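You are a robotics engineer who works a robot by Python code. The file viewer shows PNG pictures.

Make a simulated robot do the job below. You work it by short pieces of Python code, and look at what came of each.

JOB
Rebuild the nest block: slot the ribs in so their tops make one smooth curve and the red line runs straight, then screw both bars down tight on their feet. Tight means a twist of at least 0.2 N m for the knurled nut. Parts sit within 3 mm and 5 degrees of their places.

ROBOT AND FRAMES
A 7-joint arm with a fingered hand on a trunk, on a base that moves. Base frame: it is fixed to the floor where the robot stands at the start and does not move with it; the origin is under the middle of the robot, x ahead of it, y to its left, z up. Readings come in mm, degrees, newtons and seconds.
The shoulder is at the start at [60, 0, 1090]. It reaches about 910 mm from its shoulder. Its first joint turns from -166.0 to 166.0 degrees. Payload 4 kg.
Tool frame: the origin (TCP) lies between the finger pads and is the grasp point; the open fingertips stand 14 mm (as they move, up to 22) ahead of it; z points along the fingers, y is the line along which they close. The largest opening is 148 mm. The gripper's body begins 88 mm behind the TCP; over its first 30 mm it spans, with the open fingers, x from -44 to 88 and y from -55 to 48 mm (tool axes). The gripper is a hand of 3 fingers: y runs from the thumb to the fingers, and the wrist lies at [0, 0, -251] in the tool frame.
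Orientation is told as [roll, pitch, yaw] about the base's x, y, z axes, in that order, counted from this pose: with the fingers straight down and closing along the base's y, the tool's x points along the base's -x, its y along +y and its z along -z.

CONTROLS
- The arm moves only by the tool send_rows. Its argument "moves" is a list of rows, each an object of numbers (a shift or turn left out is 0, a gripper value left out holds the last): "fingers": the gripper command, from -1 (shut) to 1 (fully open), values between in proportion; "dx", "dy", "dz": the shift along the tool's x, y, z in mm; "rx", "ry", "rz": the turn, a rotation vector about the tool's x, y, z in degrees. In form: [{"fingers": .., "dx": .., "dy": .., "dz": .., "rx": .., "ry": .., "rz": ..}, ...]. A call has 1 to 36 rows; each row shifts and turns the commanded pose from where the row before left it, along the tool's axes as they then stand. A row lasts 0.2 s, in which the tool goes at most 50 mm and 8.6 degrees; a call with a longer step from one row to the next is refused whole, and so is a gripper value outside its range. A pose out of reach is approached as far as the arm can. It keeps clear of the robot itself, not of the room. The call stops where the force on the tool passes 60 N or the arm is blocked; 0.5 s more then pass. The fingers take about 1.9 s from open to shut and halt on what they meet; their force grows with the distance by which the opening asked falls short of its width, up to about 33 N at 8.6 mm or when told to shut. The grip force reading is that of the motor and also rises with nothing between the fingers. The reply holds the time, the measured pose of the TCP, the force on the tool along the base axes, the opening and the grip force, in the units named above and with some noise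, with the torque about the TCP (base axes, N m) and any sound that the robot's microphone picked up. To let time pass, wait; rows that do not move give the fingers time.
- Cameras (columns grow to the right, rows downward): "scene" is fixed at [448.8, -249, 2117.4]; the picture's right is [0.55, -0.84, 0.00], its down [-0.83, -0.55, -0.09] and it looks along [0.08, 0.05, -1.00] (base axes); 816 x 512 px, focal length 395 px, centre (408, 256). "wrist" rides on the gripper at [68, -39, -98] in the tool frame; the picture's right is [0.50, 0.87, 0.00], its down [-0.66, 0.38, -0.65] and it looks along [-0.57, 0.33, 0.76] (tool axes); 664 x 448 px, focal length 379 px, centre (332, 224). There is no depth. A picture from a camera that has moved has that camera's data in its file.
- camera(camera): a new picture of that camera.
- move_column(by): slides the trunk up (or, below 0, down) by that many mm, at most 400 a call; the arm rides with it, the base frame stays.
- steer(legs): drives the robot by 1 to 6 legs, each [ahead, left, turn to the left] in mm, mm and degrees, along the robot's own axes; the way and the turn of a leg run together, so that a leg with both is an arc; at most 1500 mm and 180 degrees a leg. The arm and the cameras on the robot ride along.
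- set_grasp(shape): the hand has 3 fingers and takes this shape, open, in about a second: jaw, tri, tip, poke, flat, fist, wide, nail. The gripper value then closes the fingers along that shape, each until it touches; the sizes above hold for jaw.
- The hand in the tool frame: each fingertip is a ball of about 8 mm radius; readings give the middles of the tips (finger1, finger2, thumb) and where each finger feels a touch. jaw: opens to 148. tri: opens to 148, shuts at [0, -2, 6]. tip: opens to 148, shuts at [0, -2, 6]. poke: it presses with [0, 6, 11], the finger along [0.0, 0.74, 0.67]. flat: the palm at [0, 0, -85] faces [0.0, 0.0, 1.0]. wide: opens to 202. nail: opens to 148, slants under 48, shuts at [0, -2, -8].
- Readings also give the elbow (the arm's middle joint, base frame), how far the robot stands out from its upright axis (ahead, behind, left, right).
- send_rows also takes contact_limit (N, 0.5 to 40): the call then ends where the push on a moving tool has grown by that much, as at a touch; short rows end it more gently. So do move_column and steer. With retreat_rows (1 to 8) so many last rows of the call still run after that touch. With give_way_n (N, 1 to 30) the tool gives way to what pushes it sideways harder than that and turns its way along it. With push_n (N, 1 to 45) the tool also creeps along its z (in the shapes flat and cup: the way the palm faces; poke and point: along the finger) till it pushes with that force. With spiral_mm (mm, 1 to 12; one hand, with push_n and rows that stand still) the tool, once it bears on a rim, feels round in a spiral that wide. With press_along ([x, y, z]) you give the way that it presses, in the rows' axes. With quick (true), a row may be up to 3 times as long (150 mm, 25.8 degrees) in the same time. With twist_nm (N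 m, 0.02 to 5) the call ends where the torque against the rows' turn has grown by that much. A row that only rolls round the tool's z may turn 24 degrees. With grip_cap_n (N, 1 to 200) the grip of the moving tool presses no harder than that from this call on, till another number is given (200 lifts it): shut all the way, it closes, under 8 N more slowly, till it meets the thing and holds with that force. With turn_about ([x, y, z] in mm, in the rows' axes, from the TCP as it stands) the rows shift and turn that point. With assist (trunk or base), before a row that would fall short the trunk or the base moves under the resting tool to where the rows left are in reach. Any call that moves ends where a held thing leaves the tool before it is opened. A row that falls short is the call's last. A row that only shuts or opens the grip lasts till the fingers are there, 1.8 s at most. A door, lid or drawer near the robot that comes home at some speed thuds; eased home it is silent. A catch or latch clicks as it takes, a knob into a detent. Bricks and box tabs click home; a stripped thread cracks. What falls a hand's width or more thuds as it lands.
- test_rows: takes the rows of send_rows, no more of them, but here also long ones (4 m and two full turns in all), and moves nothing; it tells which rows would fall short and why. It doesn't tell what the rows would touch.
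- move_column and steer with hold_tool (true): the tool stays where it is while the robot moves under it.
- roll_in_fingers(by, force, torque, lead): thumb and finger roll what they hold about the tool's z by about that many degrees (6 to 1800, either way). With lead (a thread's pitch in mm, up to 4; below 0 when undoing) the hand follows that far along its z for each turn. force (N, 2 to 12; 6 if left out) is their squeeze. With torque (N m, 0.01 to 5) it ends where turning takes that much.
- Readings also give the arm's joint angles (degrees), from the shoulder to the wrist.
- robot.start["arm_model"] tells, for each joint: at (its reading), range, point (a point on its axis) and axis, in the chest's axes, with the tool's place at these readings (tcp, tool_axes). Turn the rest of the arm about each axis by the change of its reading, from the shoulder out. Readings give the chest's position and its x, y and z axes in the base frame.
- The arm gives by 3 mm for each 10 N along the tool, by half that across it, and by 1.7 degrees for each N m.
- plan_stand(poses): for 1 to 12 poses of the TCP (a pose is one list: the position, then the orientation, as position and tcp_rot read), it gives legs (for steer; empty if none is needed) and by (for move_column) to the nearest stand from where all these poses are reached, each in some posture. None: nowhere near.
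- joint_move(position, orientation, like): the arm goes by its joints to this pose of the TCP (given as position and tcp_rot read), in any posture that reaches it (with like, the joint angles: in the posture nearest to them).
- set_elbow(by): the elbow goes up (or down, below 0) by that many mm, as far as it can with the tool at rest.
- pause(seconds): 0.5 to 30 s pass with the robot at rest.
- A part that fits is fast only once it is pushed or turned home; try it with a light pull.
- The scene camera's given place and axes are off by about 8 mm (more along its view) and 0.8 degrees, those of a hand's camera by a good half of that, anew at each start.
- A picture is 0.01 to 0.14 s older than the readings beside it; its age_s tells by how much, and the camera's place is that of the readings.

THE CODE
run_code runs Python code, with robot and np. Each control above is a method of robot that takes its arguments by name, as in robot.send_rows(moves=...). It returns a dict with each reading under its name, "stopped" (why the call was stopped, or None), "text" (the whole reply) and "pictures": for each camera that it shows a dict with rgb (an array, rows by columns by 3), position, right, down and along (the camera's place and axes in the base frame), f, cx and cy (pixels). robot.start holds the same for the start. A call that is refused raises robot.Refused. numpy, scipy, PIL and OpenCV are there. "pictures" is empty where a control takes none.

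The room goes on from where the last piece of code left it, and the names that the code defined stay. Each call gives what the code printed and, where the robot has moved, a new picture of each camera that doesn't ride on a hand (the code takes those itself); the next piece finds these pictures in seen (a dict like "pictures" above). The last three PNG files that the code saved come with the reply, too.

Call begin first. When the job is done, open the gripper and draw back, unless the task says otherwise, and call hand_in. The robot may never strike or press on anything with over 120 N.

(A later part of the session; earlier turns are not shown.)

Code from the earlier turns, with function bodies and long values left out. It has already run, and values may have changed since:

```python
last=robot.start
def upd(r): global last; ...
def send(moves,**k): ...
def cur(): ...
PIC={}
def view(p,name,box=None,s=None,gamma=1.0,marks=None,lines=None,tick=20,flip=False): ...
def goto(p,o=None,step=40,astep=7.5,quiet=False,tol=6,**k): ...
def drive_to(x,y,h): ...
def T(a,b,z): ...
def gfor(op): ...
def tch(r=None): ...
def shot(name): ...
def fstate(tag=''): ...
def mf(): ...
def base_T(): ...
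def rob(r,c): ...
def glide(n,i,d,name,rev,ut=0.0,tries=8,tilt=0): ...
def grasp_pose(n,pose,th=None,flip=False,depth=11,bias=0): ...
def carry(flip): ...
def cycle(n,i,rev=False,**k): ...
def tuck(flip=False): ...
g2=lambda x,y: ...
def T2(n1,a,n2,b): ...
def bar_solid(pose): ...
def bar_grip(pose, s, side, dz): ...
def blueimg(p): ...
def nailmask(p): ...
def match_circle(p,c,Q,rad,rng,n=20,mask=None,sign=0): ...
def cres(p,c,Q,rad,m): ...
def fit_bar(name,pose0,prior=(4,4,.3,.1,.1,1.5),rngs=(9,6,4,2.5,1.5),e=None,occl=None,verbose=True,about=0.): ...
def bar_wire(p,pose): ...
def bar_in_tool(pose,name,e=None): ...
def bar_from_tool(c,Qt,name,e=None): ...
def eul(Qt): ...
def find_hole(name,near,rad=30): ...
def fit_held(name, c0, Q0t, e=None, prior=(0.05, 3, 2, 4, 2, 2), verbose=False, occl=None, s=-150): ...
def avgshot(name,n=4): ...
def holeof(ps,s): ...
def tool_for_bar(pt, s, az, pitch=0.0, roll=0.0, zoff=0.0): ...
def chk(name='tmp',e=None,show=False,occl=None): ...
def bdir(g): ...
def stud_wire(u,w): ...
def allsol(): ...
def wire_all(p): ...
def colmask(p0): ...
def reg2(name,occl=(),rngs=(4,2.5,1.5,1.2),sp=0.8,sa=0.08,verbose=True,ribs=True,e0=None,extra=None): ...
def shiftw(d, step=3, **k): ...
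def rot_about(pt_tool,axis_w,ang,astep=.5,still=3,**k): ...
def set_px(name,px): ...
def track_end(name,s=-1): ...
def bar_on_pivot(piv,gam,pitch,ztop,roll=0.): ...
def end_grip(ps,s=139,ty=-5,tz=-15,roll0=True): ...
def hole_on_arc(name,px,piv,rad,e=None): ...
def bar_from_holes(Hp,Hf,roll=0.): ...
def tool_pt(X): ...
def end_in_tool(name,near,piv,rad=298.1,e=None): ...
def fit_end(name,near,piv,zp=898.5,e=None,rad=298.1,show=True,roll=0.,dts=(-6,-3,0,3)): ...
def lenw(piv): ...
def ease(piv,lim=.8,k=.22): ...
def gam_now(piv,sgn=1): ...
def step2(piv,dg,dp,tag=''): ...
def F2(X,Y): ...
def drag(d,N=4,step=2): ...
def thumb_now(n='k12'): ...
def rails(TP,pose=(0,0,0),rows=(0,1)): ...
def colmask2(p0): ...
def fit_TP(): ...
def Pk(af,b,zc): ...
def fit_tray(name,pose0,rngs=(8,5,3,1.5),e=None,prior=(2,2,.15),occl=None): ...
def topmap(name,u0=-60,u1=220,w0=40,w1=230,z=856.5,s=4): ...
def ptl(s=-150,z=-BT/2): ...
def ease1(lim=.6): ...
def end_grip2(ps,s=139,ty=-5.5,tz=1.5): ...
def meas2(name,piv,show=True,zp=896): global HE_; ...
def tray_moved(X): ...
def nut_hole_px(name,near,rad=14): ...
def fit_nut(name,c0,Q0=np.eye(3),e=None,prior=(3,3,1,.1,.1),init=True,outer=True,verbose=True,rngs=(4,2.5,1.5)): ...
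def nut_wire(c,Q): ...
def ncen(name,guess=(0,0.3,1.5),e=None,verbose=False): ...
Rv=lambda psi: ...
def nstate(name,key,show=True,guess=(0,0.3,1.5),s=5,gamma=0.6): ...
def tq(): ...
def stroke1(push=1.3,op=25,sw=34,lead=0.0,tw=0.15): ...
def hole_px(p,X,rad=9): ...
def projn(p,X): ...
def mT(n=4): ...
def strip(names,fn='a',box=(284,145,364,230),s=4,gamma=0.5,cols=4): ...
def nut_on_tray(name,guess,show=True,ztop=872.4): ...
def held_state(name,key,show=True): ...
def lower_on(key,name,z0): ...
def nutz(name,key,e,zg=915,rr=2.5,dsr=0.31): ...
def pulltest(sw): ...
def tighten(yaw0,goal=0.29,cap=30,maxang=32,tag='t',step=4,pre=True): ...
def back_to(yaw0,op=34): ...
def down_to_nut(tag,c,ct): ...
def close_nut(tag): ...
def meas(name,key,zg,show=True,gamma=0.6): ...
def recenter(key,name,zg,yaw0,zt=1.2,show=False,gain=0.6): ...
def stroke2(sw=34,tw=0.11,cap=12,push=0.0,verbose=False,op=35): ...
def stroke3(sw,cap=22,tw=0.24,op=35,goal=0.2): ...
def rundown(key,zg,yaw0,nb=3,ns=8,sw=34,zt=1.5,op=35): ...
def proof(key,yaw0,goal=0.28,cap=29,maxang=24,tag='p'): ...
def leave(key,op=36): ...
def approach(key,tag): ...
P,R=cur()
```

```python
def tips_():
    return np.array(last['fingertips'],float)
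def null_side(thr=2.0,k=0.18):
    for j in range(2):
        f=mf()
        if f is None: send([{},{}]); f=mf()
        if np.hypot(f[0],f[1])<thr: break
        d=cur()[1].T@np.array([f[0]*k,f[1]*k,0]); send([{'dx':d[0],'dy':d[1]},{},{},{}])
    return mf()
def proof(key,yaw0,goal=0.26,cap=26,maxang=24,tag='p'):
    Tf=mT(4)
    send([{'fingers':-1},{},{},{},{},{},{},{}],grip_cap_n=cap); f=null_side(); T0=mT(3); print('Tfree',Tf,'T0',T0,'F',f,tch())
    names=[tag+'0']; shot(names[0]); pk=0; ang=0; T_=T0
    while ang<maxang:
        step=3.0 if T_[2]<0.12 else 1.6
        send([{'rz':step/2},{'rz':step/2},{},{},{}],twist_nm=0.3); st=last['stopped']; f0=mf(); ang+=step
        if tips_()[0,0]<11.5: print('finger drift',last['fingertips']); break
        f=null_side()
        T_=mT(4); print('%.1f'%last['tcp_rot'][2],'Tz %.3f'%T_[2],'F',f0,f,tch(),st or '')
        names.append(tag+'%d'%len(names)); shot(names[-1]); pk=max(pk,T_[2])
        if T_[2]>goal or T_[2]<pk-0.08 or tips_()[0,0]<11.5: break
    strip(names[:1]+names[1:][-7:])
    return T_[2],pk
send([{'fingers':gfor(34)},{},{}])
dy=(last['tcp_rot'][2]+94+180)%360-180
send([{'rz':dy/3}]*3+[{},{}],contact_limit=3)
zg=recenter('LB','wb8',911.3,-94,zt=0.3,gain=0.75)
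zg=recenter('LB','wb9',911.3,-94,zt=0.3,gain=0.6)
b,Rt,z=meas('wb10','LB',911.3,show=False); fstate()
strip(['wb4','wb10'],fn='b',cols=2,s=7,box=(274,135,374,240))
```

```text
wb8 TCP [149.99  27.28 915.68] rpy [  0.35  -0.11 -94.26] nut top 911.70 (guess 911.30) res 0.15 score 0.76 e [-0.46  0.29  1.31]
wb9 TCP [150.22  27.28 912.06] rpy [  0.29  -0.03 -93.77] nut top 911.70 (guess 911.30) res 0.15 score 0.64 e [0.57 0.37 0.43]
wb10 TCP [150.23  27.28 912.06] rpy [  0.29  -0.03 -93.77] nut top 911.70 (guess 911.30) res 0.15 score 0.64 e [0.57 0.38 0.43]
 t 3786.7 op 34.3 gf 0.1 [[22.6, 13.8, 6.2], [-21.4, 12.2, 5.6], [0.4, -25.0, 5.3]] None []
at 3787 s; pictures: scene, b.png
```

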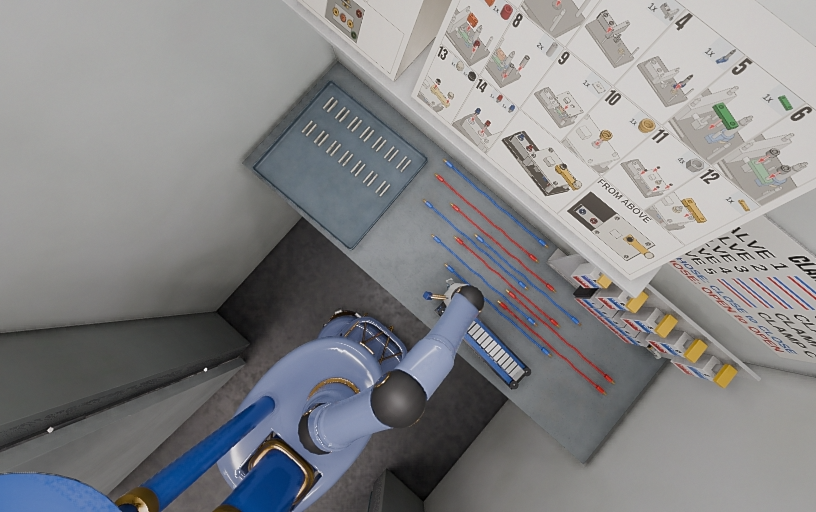

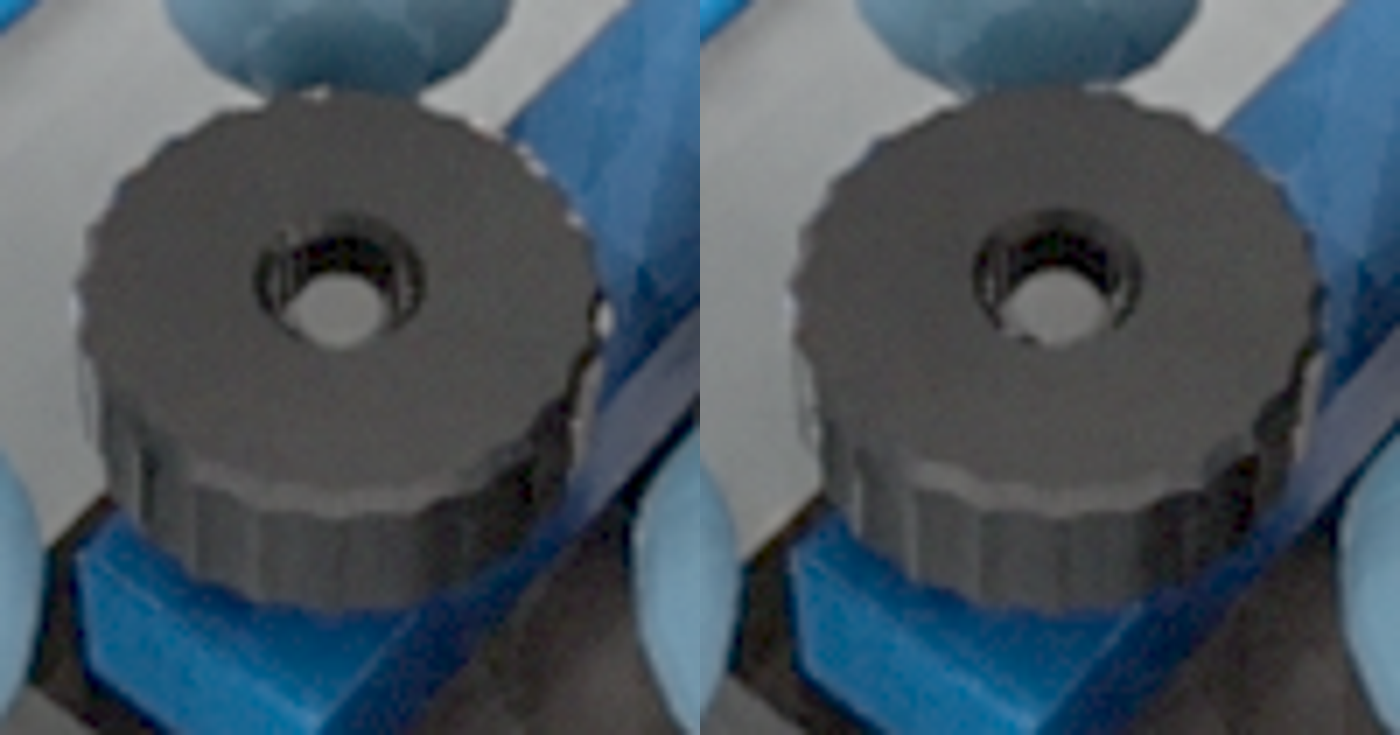

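```python
print(proof('LB',-94,goal=0.25,maxang=24))
```

```text
Tfree [0.   0.01 0.01] T0 [-0.02  0.03 -0.06] F [-1.2   0.57  0.09] ['touch: [[9.8, 6.1, 3.7], [-12.1, 6.8, 5.1], [-1.3, -13.5, 6.6]]']
-97.0 Tz -0.037 F [-1.62  2.62 -0.29] [-0.86 -0.31  0.39] ['touch: [[11.6, 6.0, 4.7], [-13.0, 4.6, 5.2], [-0.9, -11.9, 4.9]]'] 
-100.0 Tz -0.080 F [-5.25 -3.    0.35] [-3.37 -1.53  0.02] ['touch: [[10.9, 6.9, 4.3], [-11.1, 6.4, 4.9], [-0.6, -11.1, 4.9]]'] 
-102.8 Tz -0.015 F [-3.19 -1.31  0.37] [-2.1  -2.18  0.05] ['touch: [[10.8, 7.4, 4.7], [-11.8, 7.6, 5.0], [0.0, -11.2, 4.5]]'] 
-105.5 Tz 0.015 F [-0.89 -0.04 -0.12] [-0.89 -0.04 -0.12] ['touch: [[11.6, 7.8, 5.0], [-10.1, 8.3, 4.9], [-0.3, -10.9, 6.3]]'] 
-108.6 Tz 0.085 F [-1.46 -0.14 -0.26] [-1.46 -0.14 -0.26] ['touch: [[11.4, 6.6, 5.7], [-9.8, 8.2, 4.7], [-0.2, -10.7, 5.4]]'] 
-111.2 Tz 0.202 F [-1.06  0.24  0.11] [-1.06  0.24  0.11] ['touch: [[11.5, 7.4, 5.2], [-9.1, 6.9, 5.0], [0.0, -11.1, 5.7]]'] 
-112.7 Tz 0.232 F [-0.32  0.28 -0.37] [-0.32  0.28 -0.37] ['touch: [[10.8, 8.0, 4.6], [-10.3, 6.8, 3.8], [0.3, -12.3, 4.8]]'] 
-114.5 Tz 0.280 F [ 1.53 -0.99  0.14] [ 1.53 -0.99  0.14] ['touch: [[10.6, 8.7, 4.7], [-11.0, 6.7, 5.1], [0.1, -10.7, 4.4]]'] 
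(np.float64(0.28), np.float64(0.28))
at 3825 s; pictures: scene, a.png
```

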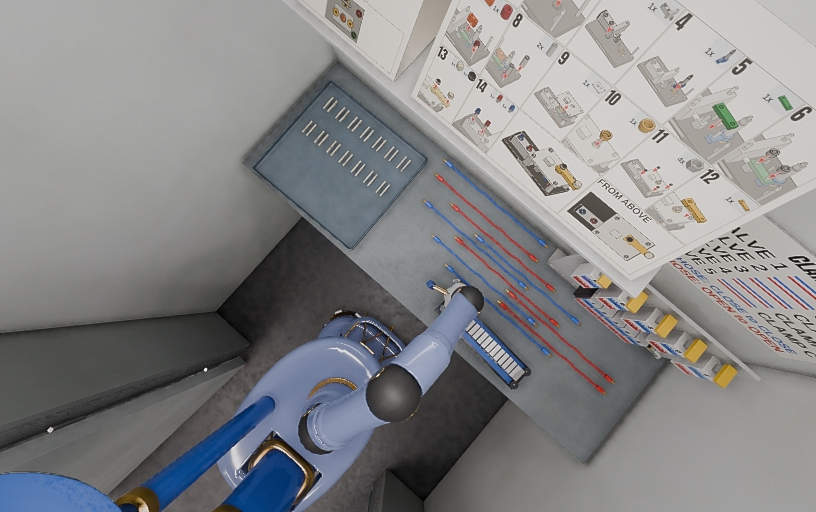

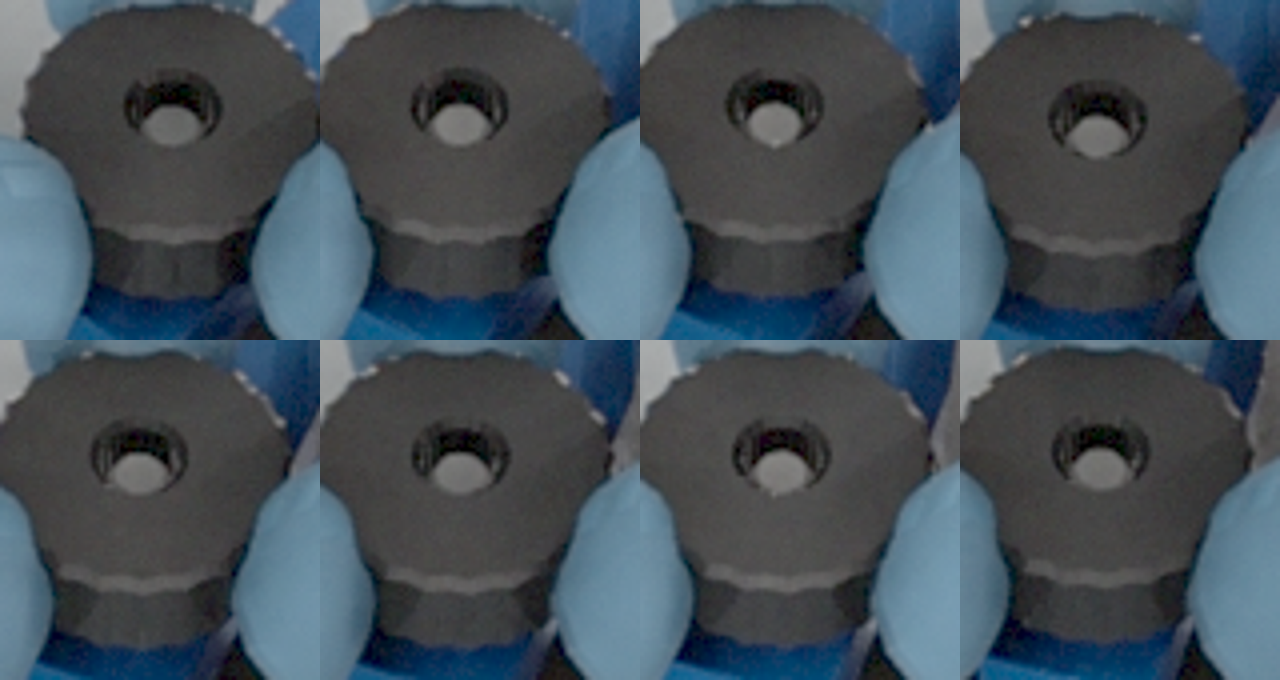

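```python
leave('LB',op=35)
approach('LF','wf')
send([{'rz':-3.5}]*4+[{},{}],contact_limit=3); print(last['stopped'])
zg=recenter('LF','wf3',911.5,-23,zt=0.4,gain=0.7)
zg=recenter('LF','wf4',911.5,-23,zt=0.4,gain=0.6)
b,Rt,z=meas('wf5','LF',911.5,show=False); fstate()
print(proof('LF',-23,goal=0.25,maxang=26))
```

```text
eased [-0.03  0.03  0.11]
open t 3829.6 op 34.0 gf 0.0 [[22.6, 13.4, 6.1], [-22.1, 12.6, 6.2], [0.0, -24.5, 5.9]] [0.12, 0.1, -0.93] []
mid t 3830.8 op 34.0 gf 0.1 [[22.6, 13.4, 6.1], [-22.1, 12.6, 6.2], [0.0, -24.5, 5.9]] [-0.06, 0.2, -0.18] []
None
up t 3832.4 op 34.0 gf 0.0 [[22.6, 13.4, 6.1], [-22.1, 12.6, 6.2], [0.0, -24.5, 5.9]] [-0.21, 0.14, -0.01] []
t 3839.0 pos [455.6, -371.5, 1035.9] rot [0.1, -0.1, -36.8] F [-0.4, 0.5, -0.7] T [0.01, 0.01, 0.01] open 34.0 gf 0.0 stop None
t 3839.9 pos [452.7, -371.6, 1002.7] rot [-0.1, 0.0, -37.4] F [-0.3, 0.4, -0.2] T [-0.01, 0.01, -0.01] open 34.0 gf 0.1 stop None
[ 149.42  -27.24 1002.8 ]
[151.05 -26.34 963.22]
[150.28 -27.16 930.19]
None
 t 3849.5 op 34.0 gf 0.1 [[22.6, 13.4, 6.1], [-22.1, 12.6, 6.2], [0.0, -24.5, 5.9]] [-0.02, 0.2, 0.14] []
None
wf3 TCP [150.79 -28.32 913.53] rpy [ -0.04   0.04 -23.53] nut top 911.80 (guess 911.50) res 0.15 score 0.46 e [ 0.41  0.31 -0.49]
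wf4 TCP [149.77 -27.13 912.12] rpy [ -0.06   0.09 -22.96] nut top 911.60 (guess 911.50) res 0.30 score 0.47 e [-0.08  0.07  0.47]
wf5 TCP [149.78 -27.14 912.13] rpy [ -0.06   0.09 -22.95] nut top 911.60 (guess 911.50) res 0.30 score 0.47 e [-0.09  0.07  0.48]
 t 3851.5 op 34.0 gf 0.1 [[22.6, 13.4, 6.1], [-22.1, 12.6, 6.2], [0.0, -24.5, 5.9]] None []
Tfree [ 0.01 -0.01 -0.  ] T0 [-0.02  0.02 -0.12] F [-1.18 -0.68  0.2 ] ['touch: [[10.9, 6.4, 5.3], [-10.9, 7.0, 4.1], [-0.6, -13.9, 5.9]]']
-26.0 Tz -0.065 F [-0.9  -0.9  -0.59] [-0.9  -0.9  -0.59] ['touch: [[11.0, 4.9, 5.2], [-10.9, 7.0, 4.9], [-1.1, -12.9, 6.9]]'] 
-28.4 Tz 0.028 F [-0.9   0.48 -2.92] [-0.9   0.48 -2.92] ['touch: [[11.9, 5.5, 5.1], [-11.0, 6.8, 4.5], [0.3, -12.0, 6.3]]'] 
-31.4 Tz 0.170 F [-0.9   0.79 -3.58] [-0.9   0.79 -3.58] ['touch: [[11.6, 5.2, 5.7], [-9.7, 5.8, 5.5], [-0.2, -12.0, 7.4]]'] 
-33.0 Tz 0.195 F [-0.3  -1.62 -3.55] [-0.3  -1.62 -3.55] ['touch: [[10.6, 5.6, 4.1], [-10.7, 5.8, 4.9], [0.2, -12.2, 5.5]]'] 
-34.7 Tz 0.152 F [-2.33 -1.31 -3.5 ] [ 0.42  0.09 -1.24] ['touch: [[10.8, 5.9, 4.7], [-11.0, 6.7, 5.1], [0.4, -12.0, 6.5]]'] 
-36.3 Tz 0.160 F [ 0.86 -1.66 -0.4 ] [ 0.86 -1.66 -0.4 ] ['touch: [[11.3, 6.5, 4.6], [-10.4, 6.7, 5.2], [-0.4, -12.1, 6.4]]'] 
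-37.8 Tz 0.193 F [ 0.55  1.02 -0.89] [ 0.55  1.02 -0.89] ['touch: [[11.0, 5.1, 5.0], [-11.6, 7.1, 4.9], [-0.1, -12.3, 6.4]]'] 
-39.7 Tz 0.193 F [-0.91  0.15 -0.39] [-0.91  0.15 -0.39] ['touch: [[10.4, 5.7, 5.0], [-10.6, 6.5, 5.0], [-0.6, -11.8, 6.6]]'] 
-40.8 Tz 0.175 F [ 1.34  1.32 -0.81] [ 1.34  1.32 -0.81] ['touch: [[11.3, 7.2, 4.7], [-11.4, 6.4, 5.2], [0.4, -12.8, 6.2]]'] 
-42.8 Tz 0.180 F [ 1.46  1.2  -2.81] [ 1.46  1.2  -2.81] ['touch: [[10.8, 6.9, 4.9], [-11.1, 6.9, 3.8], [0.0, -12.7, 6.2]]'] 
-44.0 Tz 0.177 F [-0.57  0.55 -3.49] [-0.57  0.55 -3.49] ['touch: [[10.8, 5.7, 5.4], [-10.7, 6.4, 5.8], [0.0, -12.1, 5.7]]'] 
-45.7 Tz 0.170 F [-0.9   0.86 -3.4 ] [-0.9   0.86 -3.4 ] ['touch: [[10.7, 5.7, 5.0], [-10.8, 5.8, 4.9], [0.7, -12.1, 6.1]]'] 
-47.7 Tz 0.207 F [-1.51 -0.17 -0.9 ] [-1.51 -0.17 -0.9 ] ['touch: [[11.1, 5.9, 4.9], [-10.6, 5.4, 4.1], [-0.4, -11.8, 6.4]]'] 
-48.9 Tz 0.198 F [-1.01 -0.05 -0.88] [-1.01 -0.05 -0.88] ['touch: [[10.8, 6.1, 4.8], [-10.8, 6.1, 5.0], [0.2, -11.7, 6.0]]'] 
(np.float64(0.1975), np.float64(0.2075))
at 3914 s; pictures: scene, a.png
```

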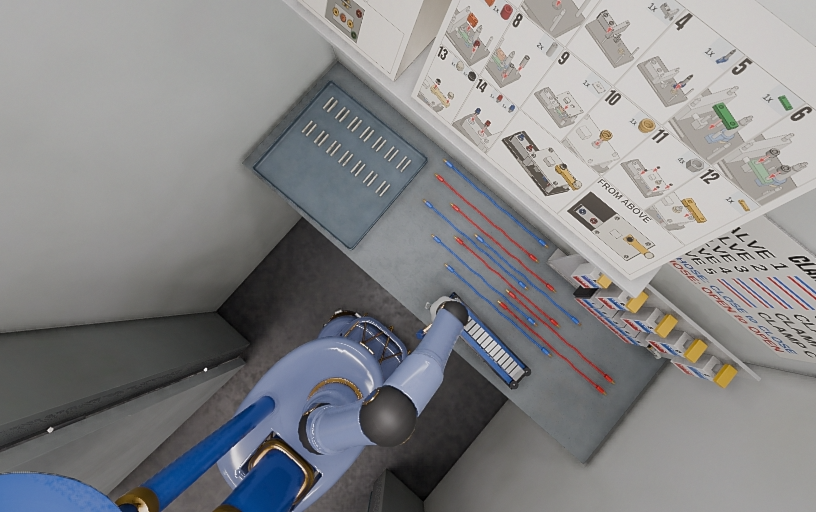

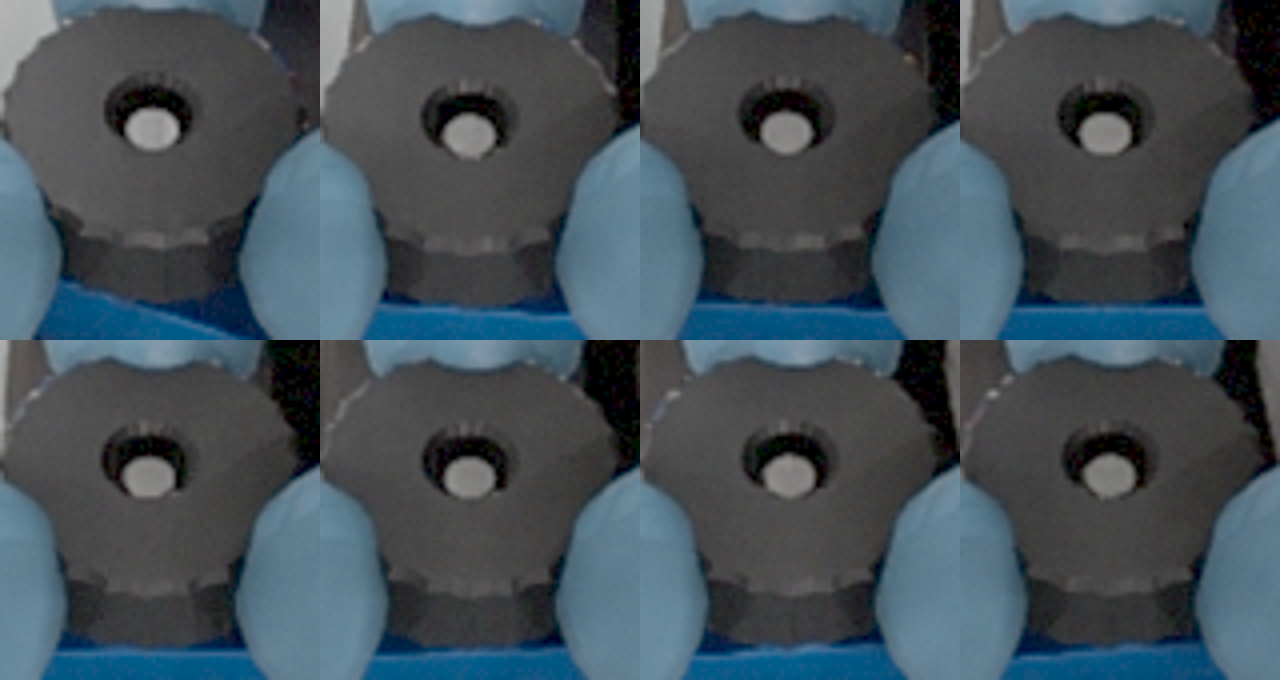

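```python
def proof(key,yaw0,goal=0.3,cap=27,maxang=28,tag='p',fine=0.23):
    send([{'fingers':-1},{},{},{},{},{},{},{}],grip_cap_n=cap); f=null_side(); T0=mT(2); print('T0',T0,'F',f,tch())
    names=[tag+'0']; shot(names[0]); pk=0; ang=0; T_=T0
    while ang<maxang-1:
        step=3.0 if T_[2]<fine else 1.6
        send([{'rz':step/2},{'rz':step/2},{},{},{}],twist_nm=0.3); st=last['stopped']; f0=mf(); ang+=step
        if tips_()[0,0]<11.5: print('finger drift',last['fingertips']); break
        f=null_side()
        T_=mT(4); print('%.1f'%last['tcp_rot'][2],'Tz %.3f'%T_[2],'F',f,tch(),st or '')
        names.append(tag+'%d'%len(names)); shot(names[-1]); pk=max(pk,T_[2])
        if T_[2]>goal or T_[2]<pk-0.09 or tips_()[0,0]<11.5: break
    strip(names[:1]+names[1:][-7:])
    return T_[2],pk
def again(key,yaw0,tag,zt=0.5,zg=911.5,op=34):
    send([{'rz':-2},{}])
    send([{'fingers':gfor(op)},{},{},{}]); fstate('open')
    dy=(last['tcp_rot'][2]-yaw0+180)%360-180; n=max(2,int(abs(dy)/5))
    send([{'rz':dy/n}]*n+[{},{}],contact_limit=3); print(last['stopped'],tch())
    recenter(key,tag+'a',zg,yaw0,zt=zt,gain=0.65)
    return meas(tag+'b',key,zg,show=False)
again('LF',-22,'wf6')
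print(proof('LF',-22,goal=0.3,maxang=30))
```

```text
open t 3917.7 op 33.8 gf 0.1 [[21.5, 11.5, 6.1], [-21.4, 12.4, 6.3], [-0.7, -25.3, 6.3]] [-0.41, 0.28, -1.07] []
None []
wf6a TCP [149.   -26.92 912.31] rpy [ -0.22   0.23 -22.2 ] nut top 911.80 (guess 911.50) res 0.00 score 0.46 e [0.32 0.8  0.53]
wf6b TCP [149.81 -28.09 912.41] rpy [ -0.04   0.17 -22.09] nut top 911.90 (guess 911.50) res 0.30 score 0.42 e [-0.84  0.55  0.64]
T0 [ 0.03 -0.01  0.01] F [ 0.13 -0.14  0.49] ['touch: [[10.1, 5.6, 6.3], [-11.8, 6.8, 4.6], [0.3, -13.3, 5.1]]']
-24.8 Tz 0.095 F [-0.68  0.01  0.  ] ['touch: [[10.8, 6.7, 5.8], [-10.1, 7.1, 5.0], [0.1, -12.4, 5.0]]'] 
-27.5 Tz 0.225 F [-1.58  0.71 -1.41] ['touch: [[11.0, 5.6, 4.4], [-10.8, 6.7, 4.8], [0.9, -13.0, 5.4]]'] 
-30.2 Tz 0.285 F [-1.53 -0.01 -1.24] ['touch: [[10.9, 6.5, 4.9], [-10.8, 5.6, 5.4], [1.2, -13.3, 5.2]]'] 
-32.0 Tz 0.295 F [-1.29  0.03 -1.12] ['touch: [[10.5, 6.3, 5.3], [-11.6, 6.1, 5.5], [0.9, -12.8, 4.8]]'] 
-33.4 Tz 0.278 F [-1.15  0.37 -0.73] ['touch: [[10.1, 7.1, 4.8], [-12.0, 5.1, 5.0], [0.2, -12.4, 4.5]]'] 
-35.2 Tz 0.273 F [-1.28 -0.36 -0.26] ['touch: [[9.9, 7.5, 4.7], [-12.6, 6.6, 4.5], [0.1, -13.6, 4.7]]'] 
-36.8 Tz 0.245 F [-1.27  0.3  -2.88] ['touch: [[10.3, 6.3, 4.1], [-12.0, 6.5, 5.0], [0.8, -12.7, 5.0]]'] 
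-38.3 Tz 0.205 F [ 1.    1.38 -3.53] ['touch: [[10.1, 6.8, 5.3], [-12.4, 7.3, 5.2], [0.4, -11.9, 5.3]]'] 
(np.float64(0.20500000000000002), np.float64(0.29500000000000004))
at 3944 s; pictures: scene, a.png
```

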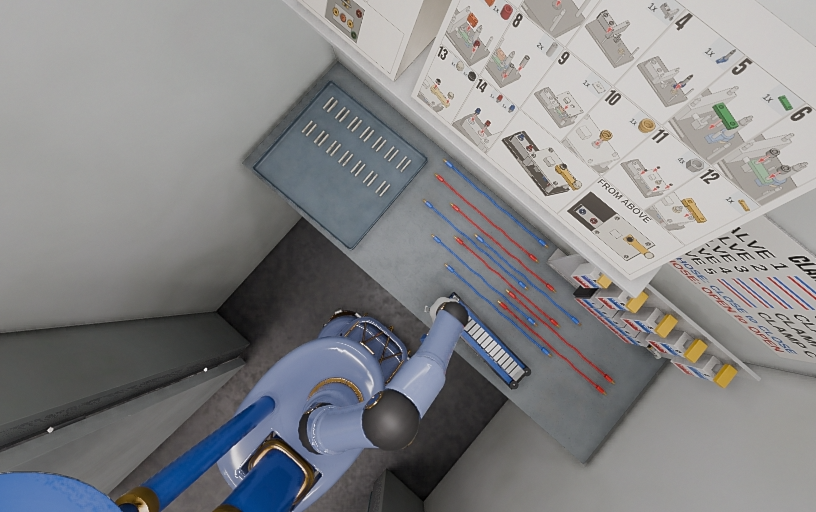

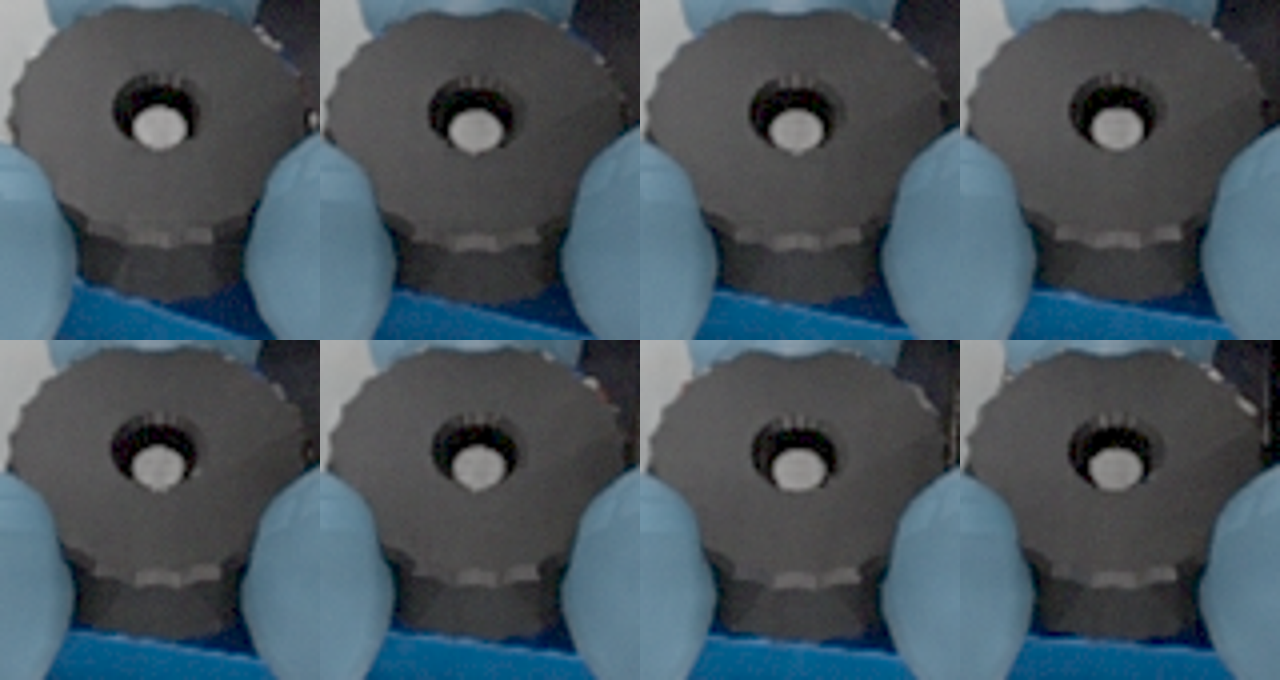

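```python
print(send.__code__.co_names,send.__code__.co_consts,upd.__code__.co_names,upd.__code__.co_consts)
KNOWN=set(last.keys())|{'mean force','touch',"joints allow a turn about the tool's z of"}
_send0=send
def send(moves,**k):
    r=_send0(moves,**k)
    ex=[x for x in last.keys() if x not in KNOWN]
    if ex: print('EXTRA',{x:last[x] for x in ex})
    return r
again('LF',-22,'wf7')
print(proof('LF',-22,goal=0.33,maxang=30,fine=0.3,cap=28))
```

```text
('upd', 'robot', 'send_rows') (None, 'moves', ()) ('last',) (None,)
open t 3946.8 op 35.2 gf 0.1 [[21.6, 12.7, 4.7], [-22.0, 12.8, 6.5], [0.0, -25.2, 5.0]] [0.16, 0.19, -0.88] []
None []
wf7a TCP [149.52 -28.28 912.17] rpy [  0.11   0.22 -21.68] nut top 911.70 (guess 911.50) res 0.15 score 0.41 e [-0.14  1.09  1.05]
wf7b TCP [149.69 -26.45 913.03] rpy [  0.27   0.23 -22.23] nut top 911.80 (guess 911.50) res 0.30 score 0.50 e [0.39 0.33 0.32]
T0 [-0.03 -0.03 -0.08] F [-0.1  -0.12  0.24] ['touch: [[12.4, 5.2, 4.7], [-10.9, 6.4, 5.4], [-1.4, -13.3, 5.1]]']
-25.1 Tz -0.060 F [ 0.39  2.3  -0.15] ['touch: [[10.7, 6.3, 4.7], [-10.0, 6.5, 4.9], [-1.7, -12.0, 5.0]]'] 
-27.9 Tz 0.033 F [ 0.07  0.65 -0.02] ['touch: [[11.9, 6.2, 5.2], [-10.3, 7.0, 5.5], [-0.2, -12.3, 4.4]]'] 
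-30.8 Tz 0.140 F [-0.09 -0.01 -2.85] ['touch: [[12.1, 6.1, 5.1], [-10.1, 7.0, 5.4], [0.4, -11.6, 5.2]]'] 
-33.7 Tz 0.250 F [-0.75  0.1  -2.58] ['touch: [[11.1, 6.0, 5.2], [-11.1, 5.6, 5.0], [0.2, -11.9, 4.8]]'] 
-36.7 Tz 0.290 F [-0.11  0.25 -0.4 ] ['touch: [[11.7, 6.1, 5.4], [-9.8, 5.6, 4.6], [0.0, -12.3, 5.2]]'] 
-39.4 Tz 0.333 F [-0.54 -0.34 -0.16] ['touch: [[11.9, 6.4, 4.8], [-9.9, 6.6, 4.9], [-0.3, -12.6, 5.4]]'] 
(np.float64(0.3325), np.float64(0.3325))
at 3969 s; pictures: scene, a.png
```

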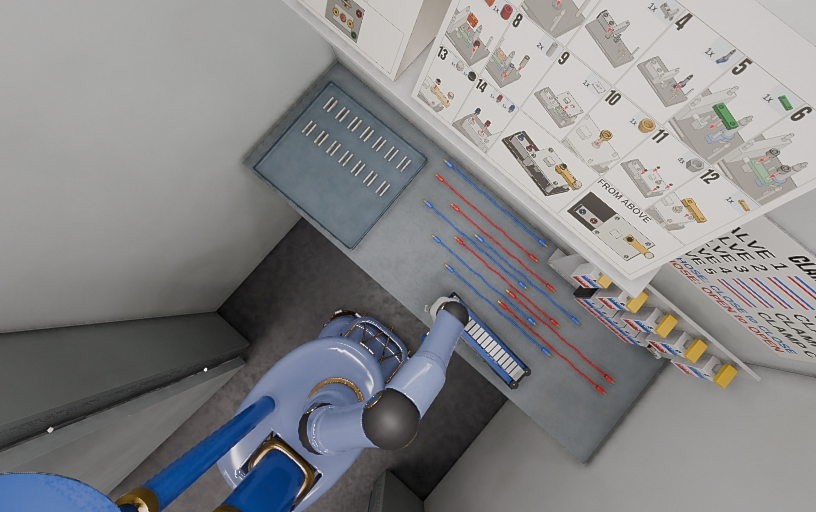

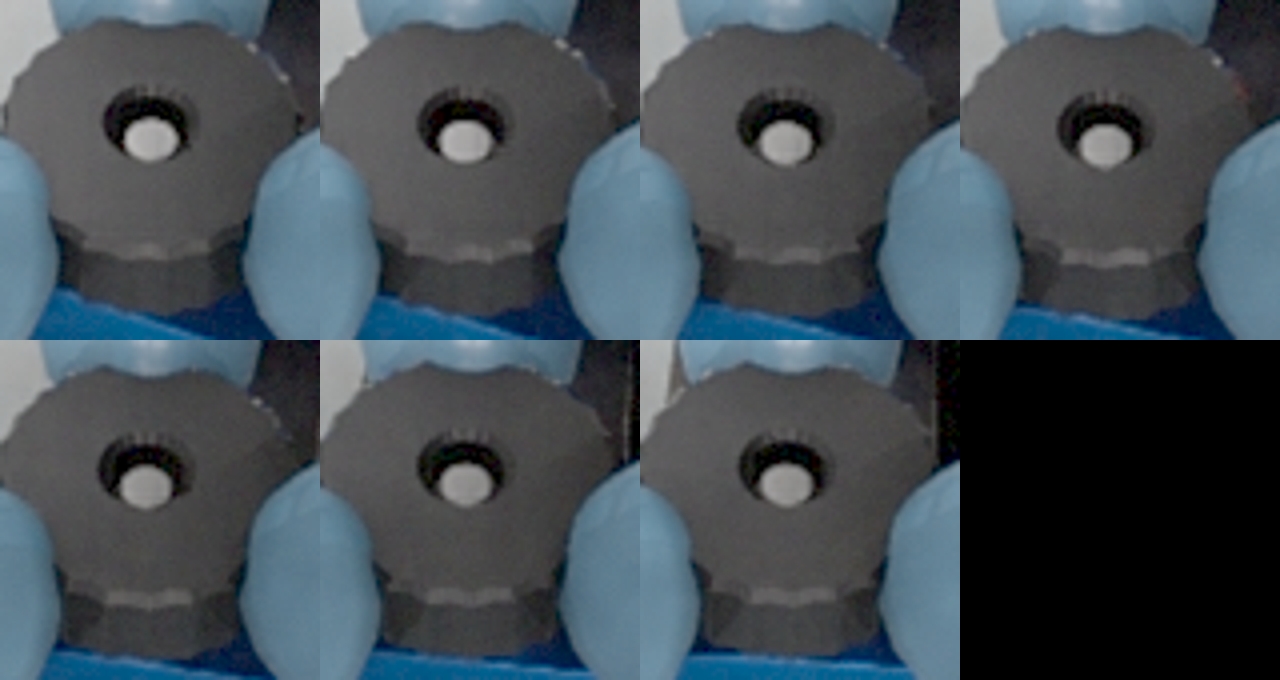

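```python
def more(goal,maxang,step=1.6,tag='q'):
    names=[tag+'0']; shot(names[0]); ang=0; pk=0
    while ang<maxang-0.5:
        send([{'rz':step/2},{'rz':step/2},{},{},{}],twist_nm=0.3); st=last['stopped']; ang+=step
        if tips_()[0,0]<11.5: print('finger drift',last['fingertips']); break
        f=null_side(); T_=mT(4); print('%.1f'%last['tcp_rot'][2],'Tz %.3f'%T_[2],'F',f,tch(),st or '')
        names.append(tag+'%d'%len(names)); shot(names[-1]); pk=max(pk,T_[2])
        if T_[2]>goal or T_[2]<pk-0.13 or tips_()[0,0]<11.5: break
    strip(names[:1]+names[1:][-7:])
print(mT(4))
more(0.40,12.5,step=1.8)
```

```text
[ 0.01 -0.02  0.31]
-41.7 Tz 0.270 F [-1.5  -0.88 -0.37] ['touch: [[10.6, 6.4, 3.6], [-11.0, 5.8, 6.4], [0.2, -11.7, 5.4]]'] 
-43.3 Tz 0.263 F [-0.31  0.12 -2.99] ['touch: [[10.7, 7.2, 3.6], [-11.0, 5.8, 4.9], [0.2, -11.7, 5.1]]'] 
-45.3 Tz 0.217 F [ 0.06 -0.4  -2.93] ['touch: [[11.4, 7.0, 5.2], [-9.9, 5.9, 4.9], [0.1, -12.3, 4.6]]'] 
-47.0 Tz 0.220 F [ 1.32  0.81 -2.94] ['touch: [[12.4, 7.3, 5.0], [-10.9, 6.5, 5.4], [0.1, -11.9, 5.1]]'] 
-48.8 Tz 0.265 F [ 1.6  -1.06 -2.84] ['touch: [[10.4, 6.9, 4.0], [-9.9, 6.0, 4.8], [0.1, -11.5, 4.8]]'] 
-50.4 Tz 0.285 F [-0.54 -1.24 -2.66] ['touch: [[11.0, 6.8, 3.5], [-10.1, 6.2, 5.5], [-0.3, -12.6, 5.7]]'] 
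-52.2 Tz 0.283 F [-0.95 -0.02 -2.36] ['touch: [[12.0, 7.4, 3.9], [-10.7, 5.7, 4.8], [0.4, -12.3, 5.3]]']
at 3989 s; pictures: scene, a.png
```

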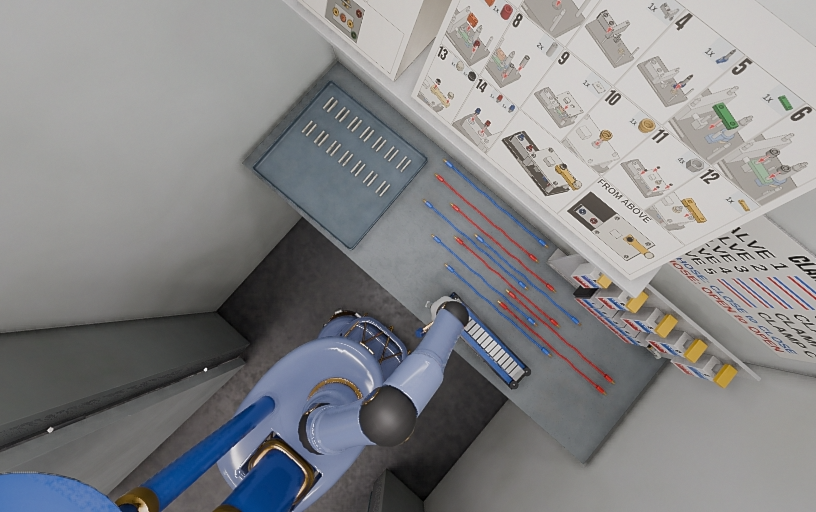

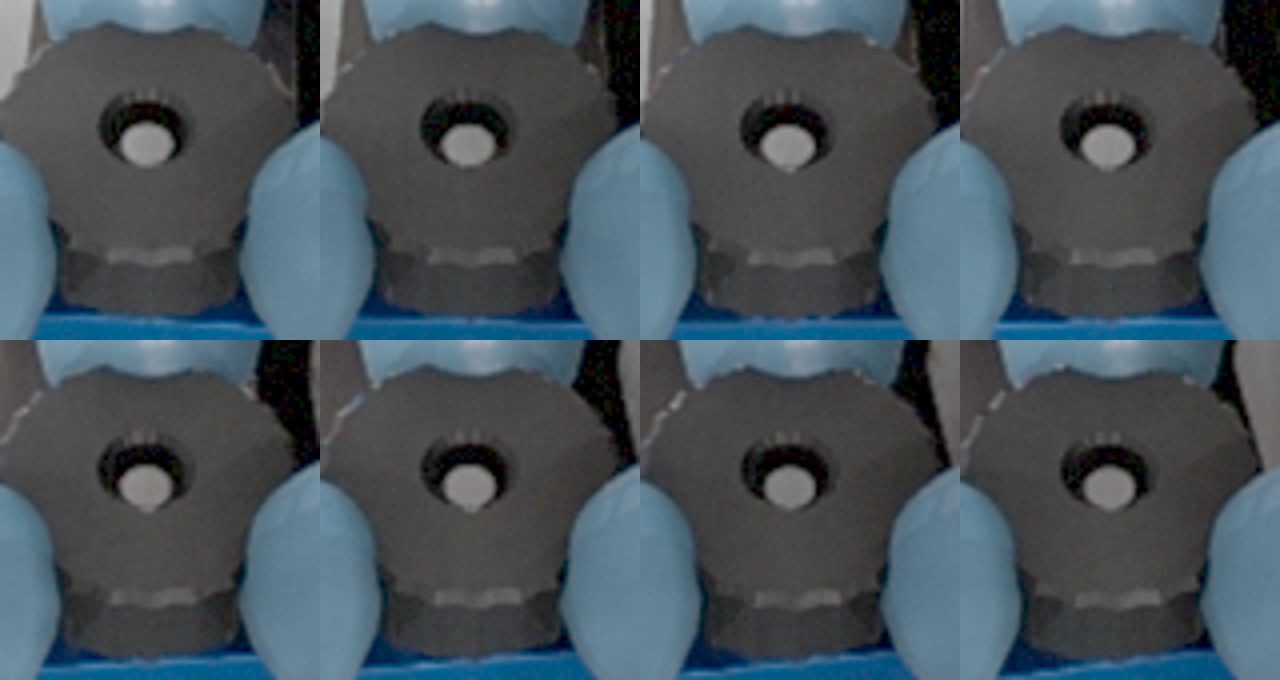

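```python
again('LF',-22,'wf8')
print(proof('LF',-22,goal=0.40,maxang=30,fine=0.33,cap=29))
```

```text
open t 3991.3 op 33.6 gf 0.0 [[21.4, 12.6, 5.9], [-21.6, 12.1, 5.9], [0.1, -24.6, 5.0]] [-0.26, 0.01, -0.49] []
None []
wf8a TCP [148.91 -25.14 912.79] rpy [ -0.     0.09 -21.58] nut top 911.70 (guess 911.50) res 0.15 score 0.54 e [-0.54 -0.38  0.59]
wf8b TCP [149.17 -27.17 912.67] rpy [ -0.11   0.04 -22.  ] nut top 911.70 (guess 911.50) res 0.15 score 0.44 e [0.05 0.1  0.29]
T0 [ 0.01 -0.01  0.02] F [-0.28 -0.61  0.12] ['touch: [[11.4, 6.0, 6.4], [-11.0, 5.6, 4.9], [0.2, -12.5, 5.8]]']
-25.0 Tz 0.117 F [-0.42 -1.1   0.05] ['touch: [[11.0, 5.6, 4.9], [-10.8, 7.6, 4.8], [-0.3, -12.3, 4.6]]'] 
-27.6 Tz 0.227 F [-0.32 -1.24 -0.01] ['touch: [[10.5, 7.3, 5.1], [-11.2, 6.0, 4.8], [1.5, -11.6, 5.1]]'] 
-30.7 Tz 0.312 F [-1.08 -0.31 -0.19] ['touch: [[11.4, 6.8, 4.9], [-11.5, 6.4, 5.2], [0.7, -12.0, 4.9]]'] 
-33.7 Tz 0.400 F [-0.42 -0.1   0.18] ['touch: [[11.9, 6.4, 5.1], [-10.2, 6.1, 4.9], [0.3, -12.7, 5.3]]'] 
-34.9 Tz 0.377 F [-1.28  0.29  0.13] ['touch: [[10.4, 6.9, 5.5], [-11.4, 5.0, 4.6], [1.4, -11.9, 5.3]]'] 
-37.0 Tz 0.302 F [ 0.93  1.74 -0.02] ['touch: [[10.6, 7.1, 5.4], [-12.1, 6.5, 5.1], [0.5, -12.1, 5.0]]'] 
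(np.float64(0.3025), np.float64(0.39999999999999997))
at 4015 s; pictures: scene, a.png
```

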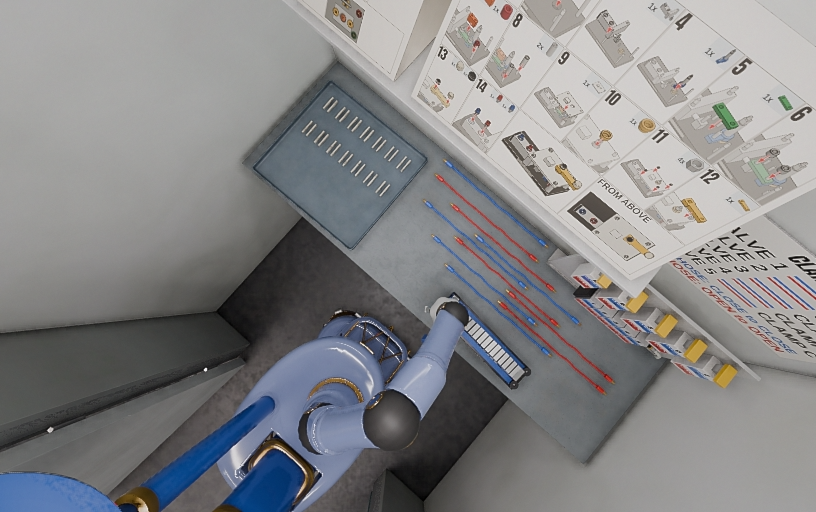

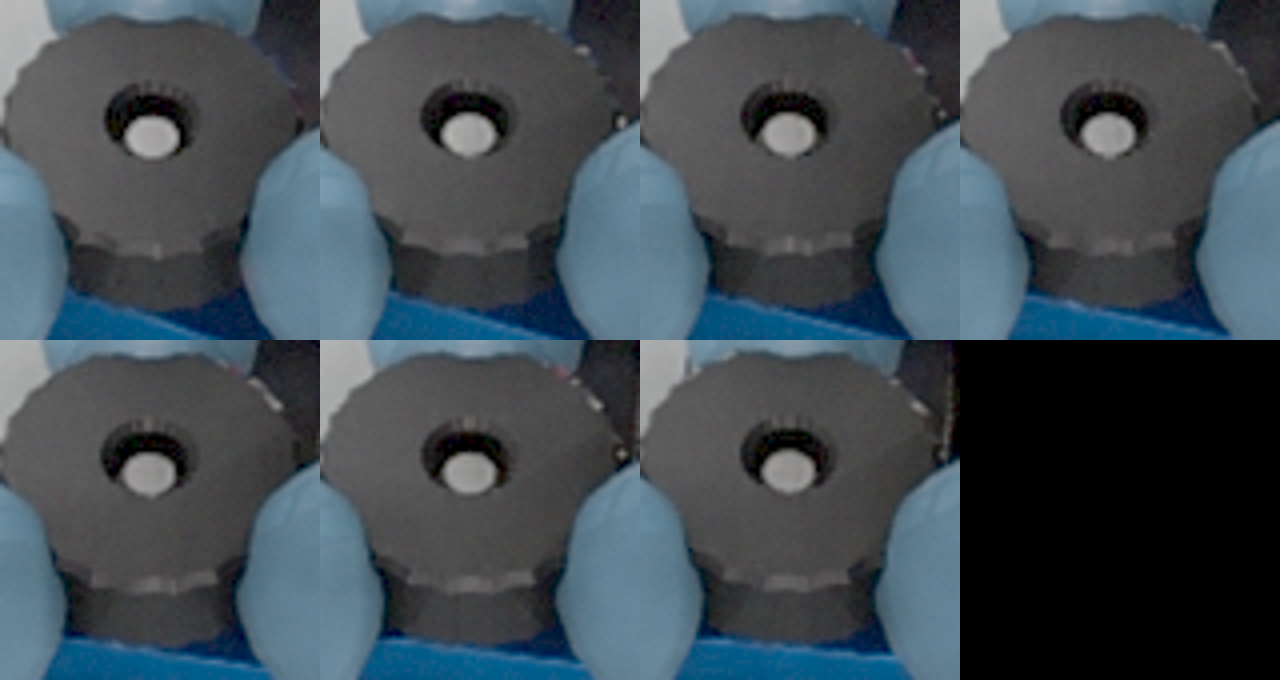

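```python
more(0.36,14.5,step=1.8)
```

```text
-38.9 Tz 0.253 F [0.4  0.62 0.08] ['touch: [[10.3, 6.5, 4.6], [-11.0, 6.5, 5.6], [0.3, -11.8, 5.1]]'] 
-40.6 Tz 0.247 F [-0.07 -0.51  0.13] ['touch: [[10.9, 6.2, 4.5], [-11.6, 6.4, 5.4], [0.8, -11.2, 5.0]]'] 
-42.4 Tz 0.295 F [-0.37 -0.5  -0.16] ['touch: [[11.3, 7.2, 5.3], [-10.8, 5.6, 4.4], [1.5, -11.9, 4.0]]'] 
-43.9 Tz 0.290 F [-0.58 -0.77  0.18] ['touch: [[11.3, 7.5, 5.2], [-11.2, 6.7, 4.7], [0.9, -12.3, 4.6]]'] 
-46.1 Tz 0.312 F [ 0.53 -2.74 -0.08] ['touch: [[11.4, 6.8, 4.8], [-11.9, 5.3, 4.8], [0.5, -11.4, 4.5]]'] 
-47.8 Tz 0.335 F [-0.65 -1.59 -0.02] ['touch: [[10.9, 7.6, 5.0], [-12.2, 6.0, 5.2], [0.8, -11.6, 4.3]]'] 
-49.5 Tz 0.285 F [-1.   -0.41  0.17] ['touch: [[11.3, 7.3, 5.5], [-10.4, 5.7, 5.8], [1.7, -12.1, 4.8]]'] 
-51.3 Tz 0.265 F [ 2.06  0.41 -0.34] ['touch: [[10.6, 7.6, 5.5], [-11.3, 5.8, 4.7], [0.5, -11.8, 4.9]]']
at 4038 s; pictures: scene, a.png
```

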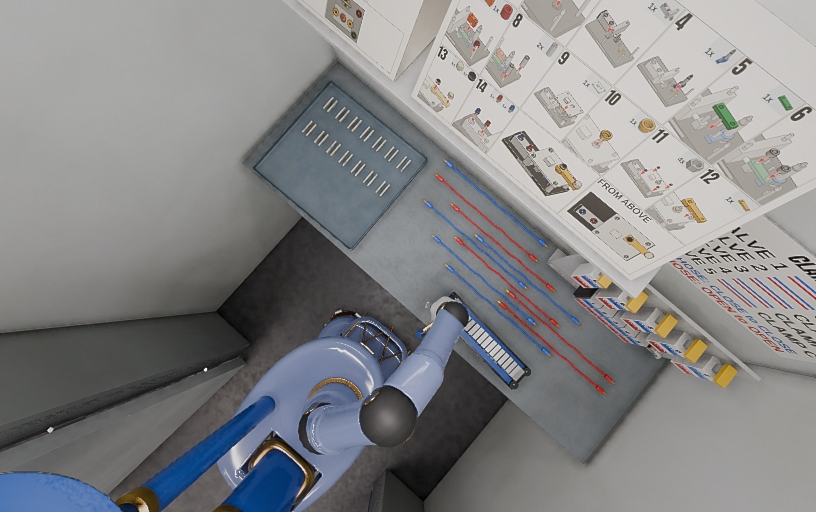

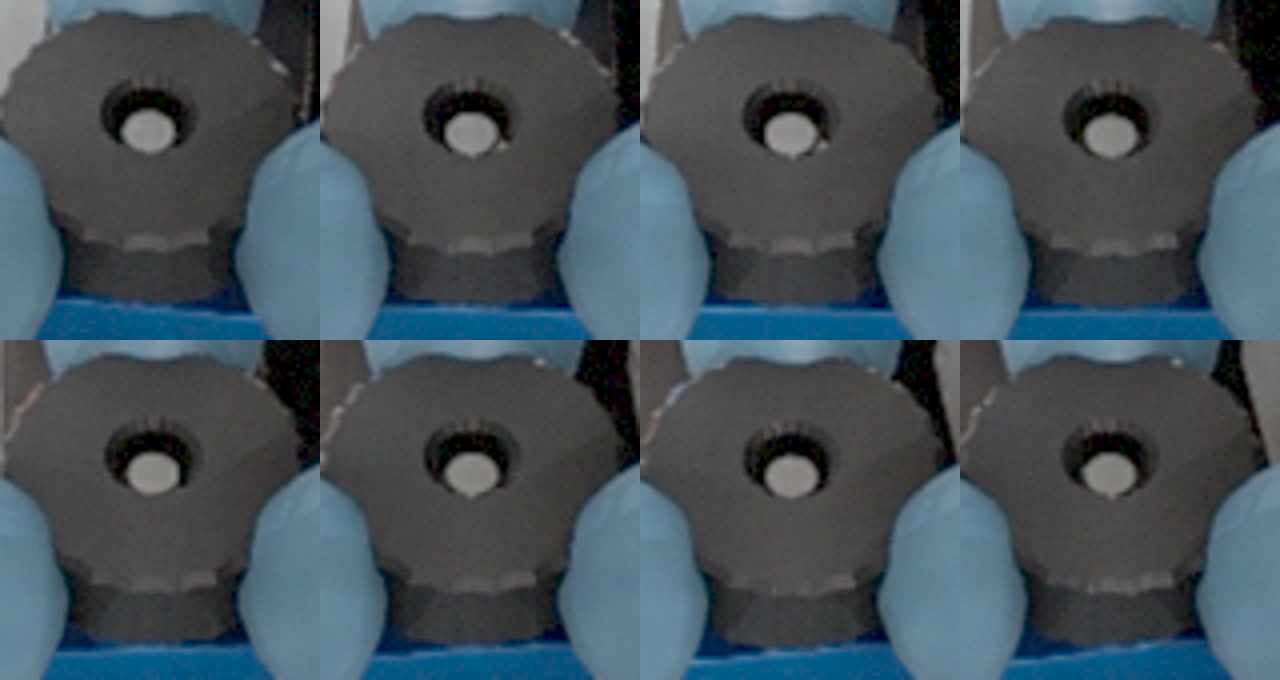

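```python
def proof2(goal=0.45,cap=30,maxang=30,tag='p',step=2.5):
    send([{'fingers':-1},{},{},{},{},{},{},{}],grip_cap_n=cap); f=null_side(); T0=mT(2); print('T0 %.2f'%T0[2],'F',f)
    names=[tag+'0']; shot(names[0]); ang=0; log=[]; T_=T0
    while ang<maxang-1:
        s=step if T_[2]<goal-0.1 else 1.5
        send([{'rz':s/2},{'rz':s/2},{},{},{}],twist_nm=0.3); st=last['stopped']; ang+=s
        if tips_()[0,0]<11.5: print('finger drift',last['fingertips']); break
        f=null_side(); T_=mT(3); log.append('%.0f:%.2f'%(last['tcp_rot'][2],T_[2]))
        if st or np.hypot(f[0],f[1])>3.5: print(log[-1],st,f,tch())
        names.append(tag+'%d'%len(names)); shot(names[-1])
        if T_[2]>goal or tips_()[0,0]<11.5 or np.hypot(f[0],f[1])>6: break
    print(' '.join(log)); print(tch())
    strip(names[:1]+names[1:][-7:])
again('LF',-22,'wf9')
proof2(goal=0.44)
```

```text
open t 4041.5 op 33.7 gf 0.0 [[20.7, 12.9, 5.5], [-22.4, 11.8, 5.8], [0.4, -24.7, 6.2]] [0.37, 0.1, -1.01] []
None []
wf9a TCP [149.21 -27.89 912.58] rpy [  0.04   0.18 -21.96] nut top 911.70 (guess 911.50) res 0.30 score 0.43 e [-0.61 -0.68 -0.03]
wf9b TCP [149.8  -26.84 911.86] rpy [  0.02   0.2  -22.07] nut top 911.80 (guess 911.50) res 0.15 score 0.45 e [-0.91  0.62 -0.61]
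T0 0.04 F [ 0.9  -1.65  0.16]
finger drift [[9.2, 9.5, 3.3], [-7.6, -12.6, -3.0], [0.0, -9.1, 2.6]]
-24:0.24 -27:0.31 -29:0.34
['touch: [[5.1, 9.1, 2.5], -, [-2.1, -9.3, 2.1]]']
at 4056 s; pictures: scene, a.png
```

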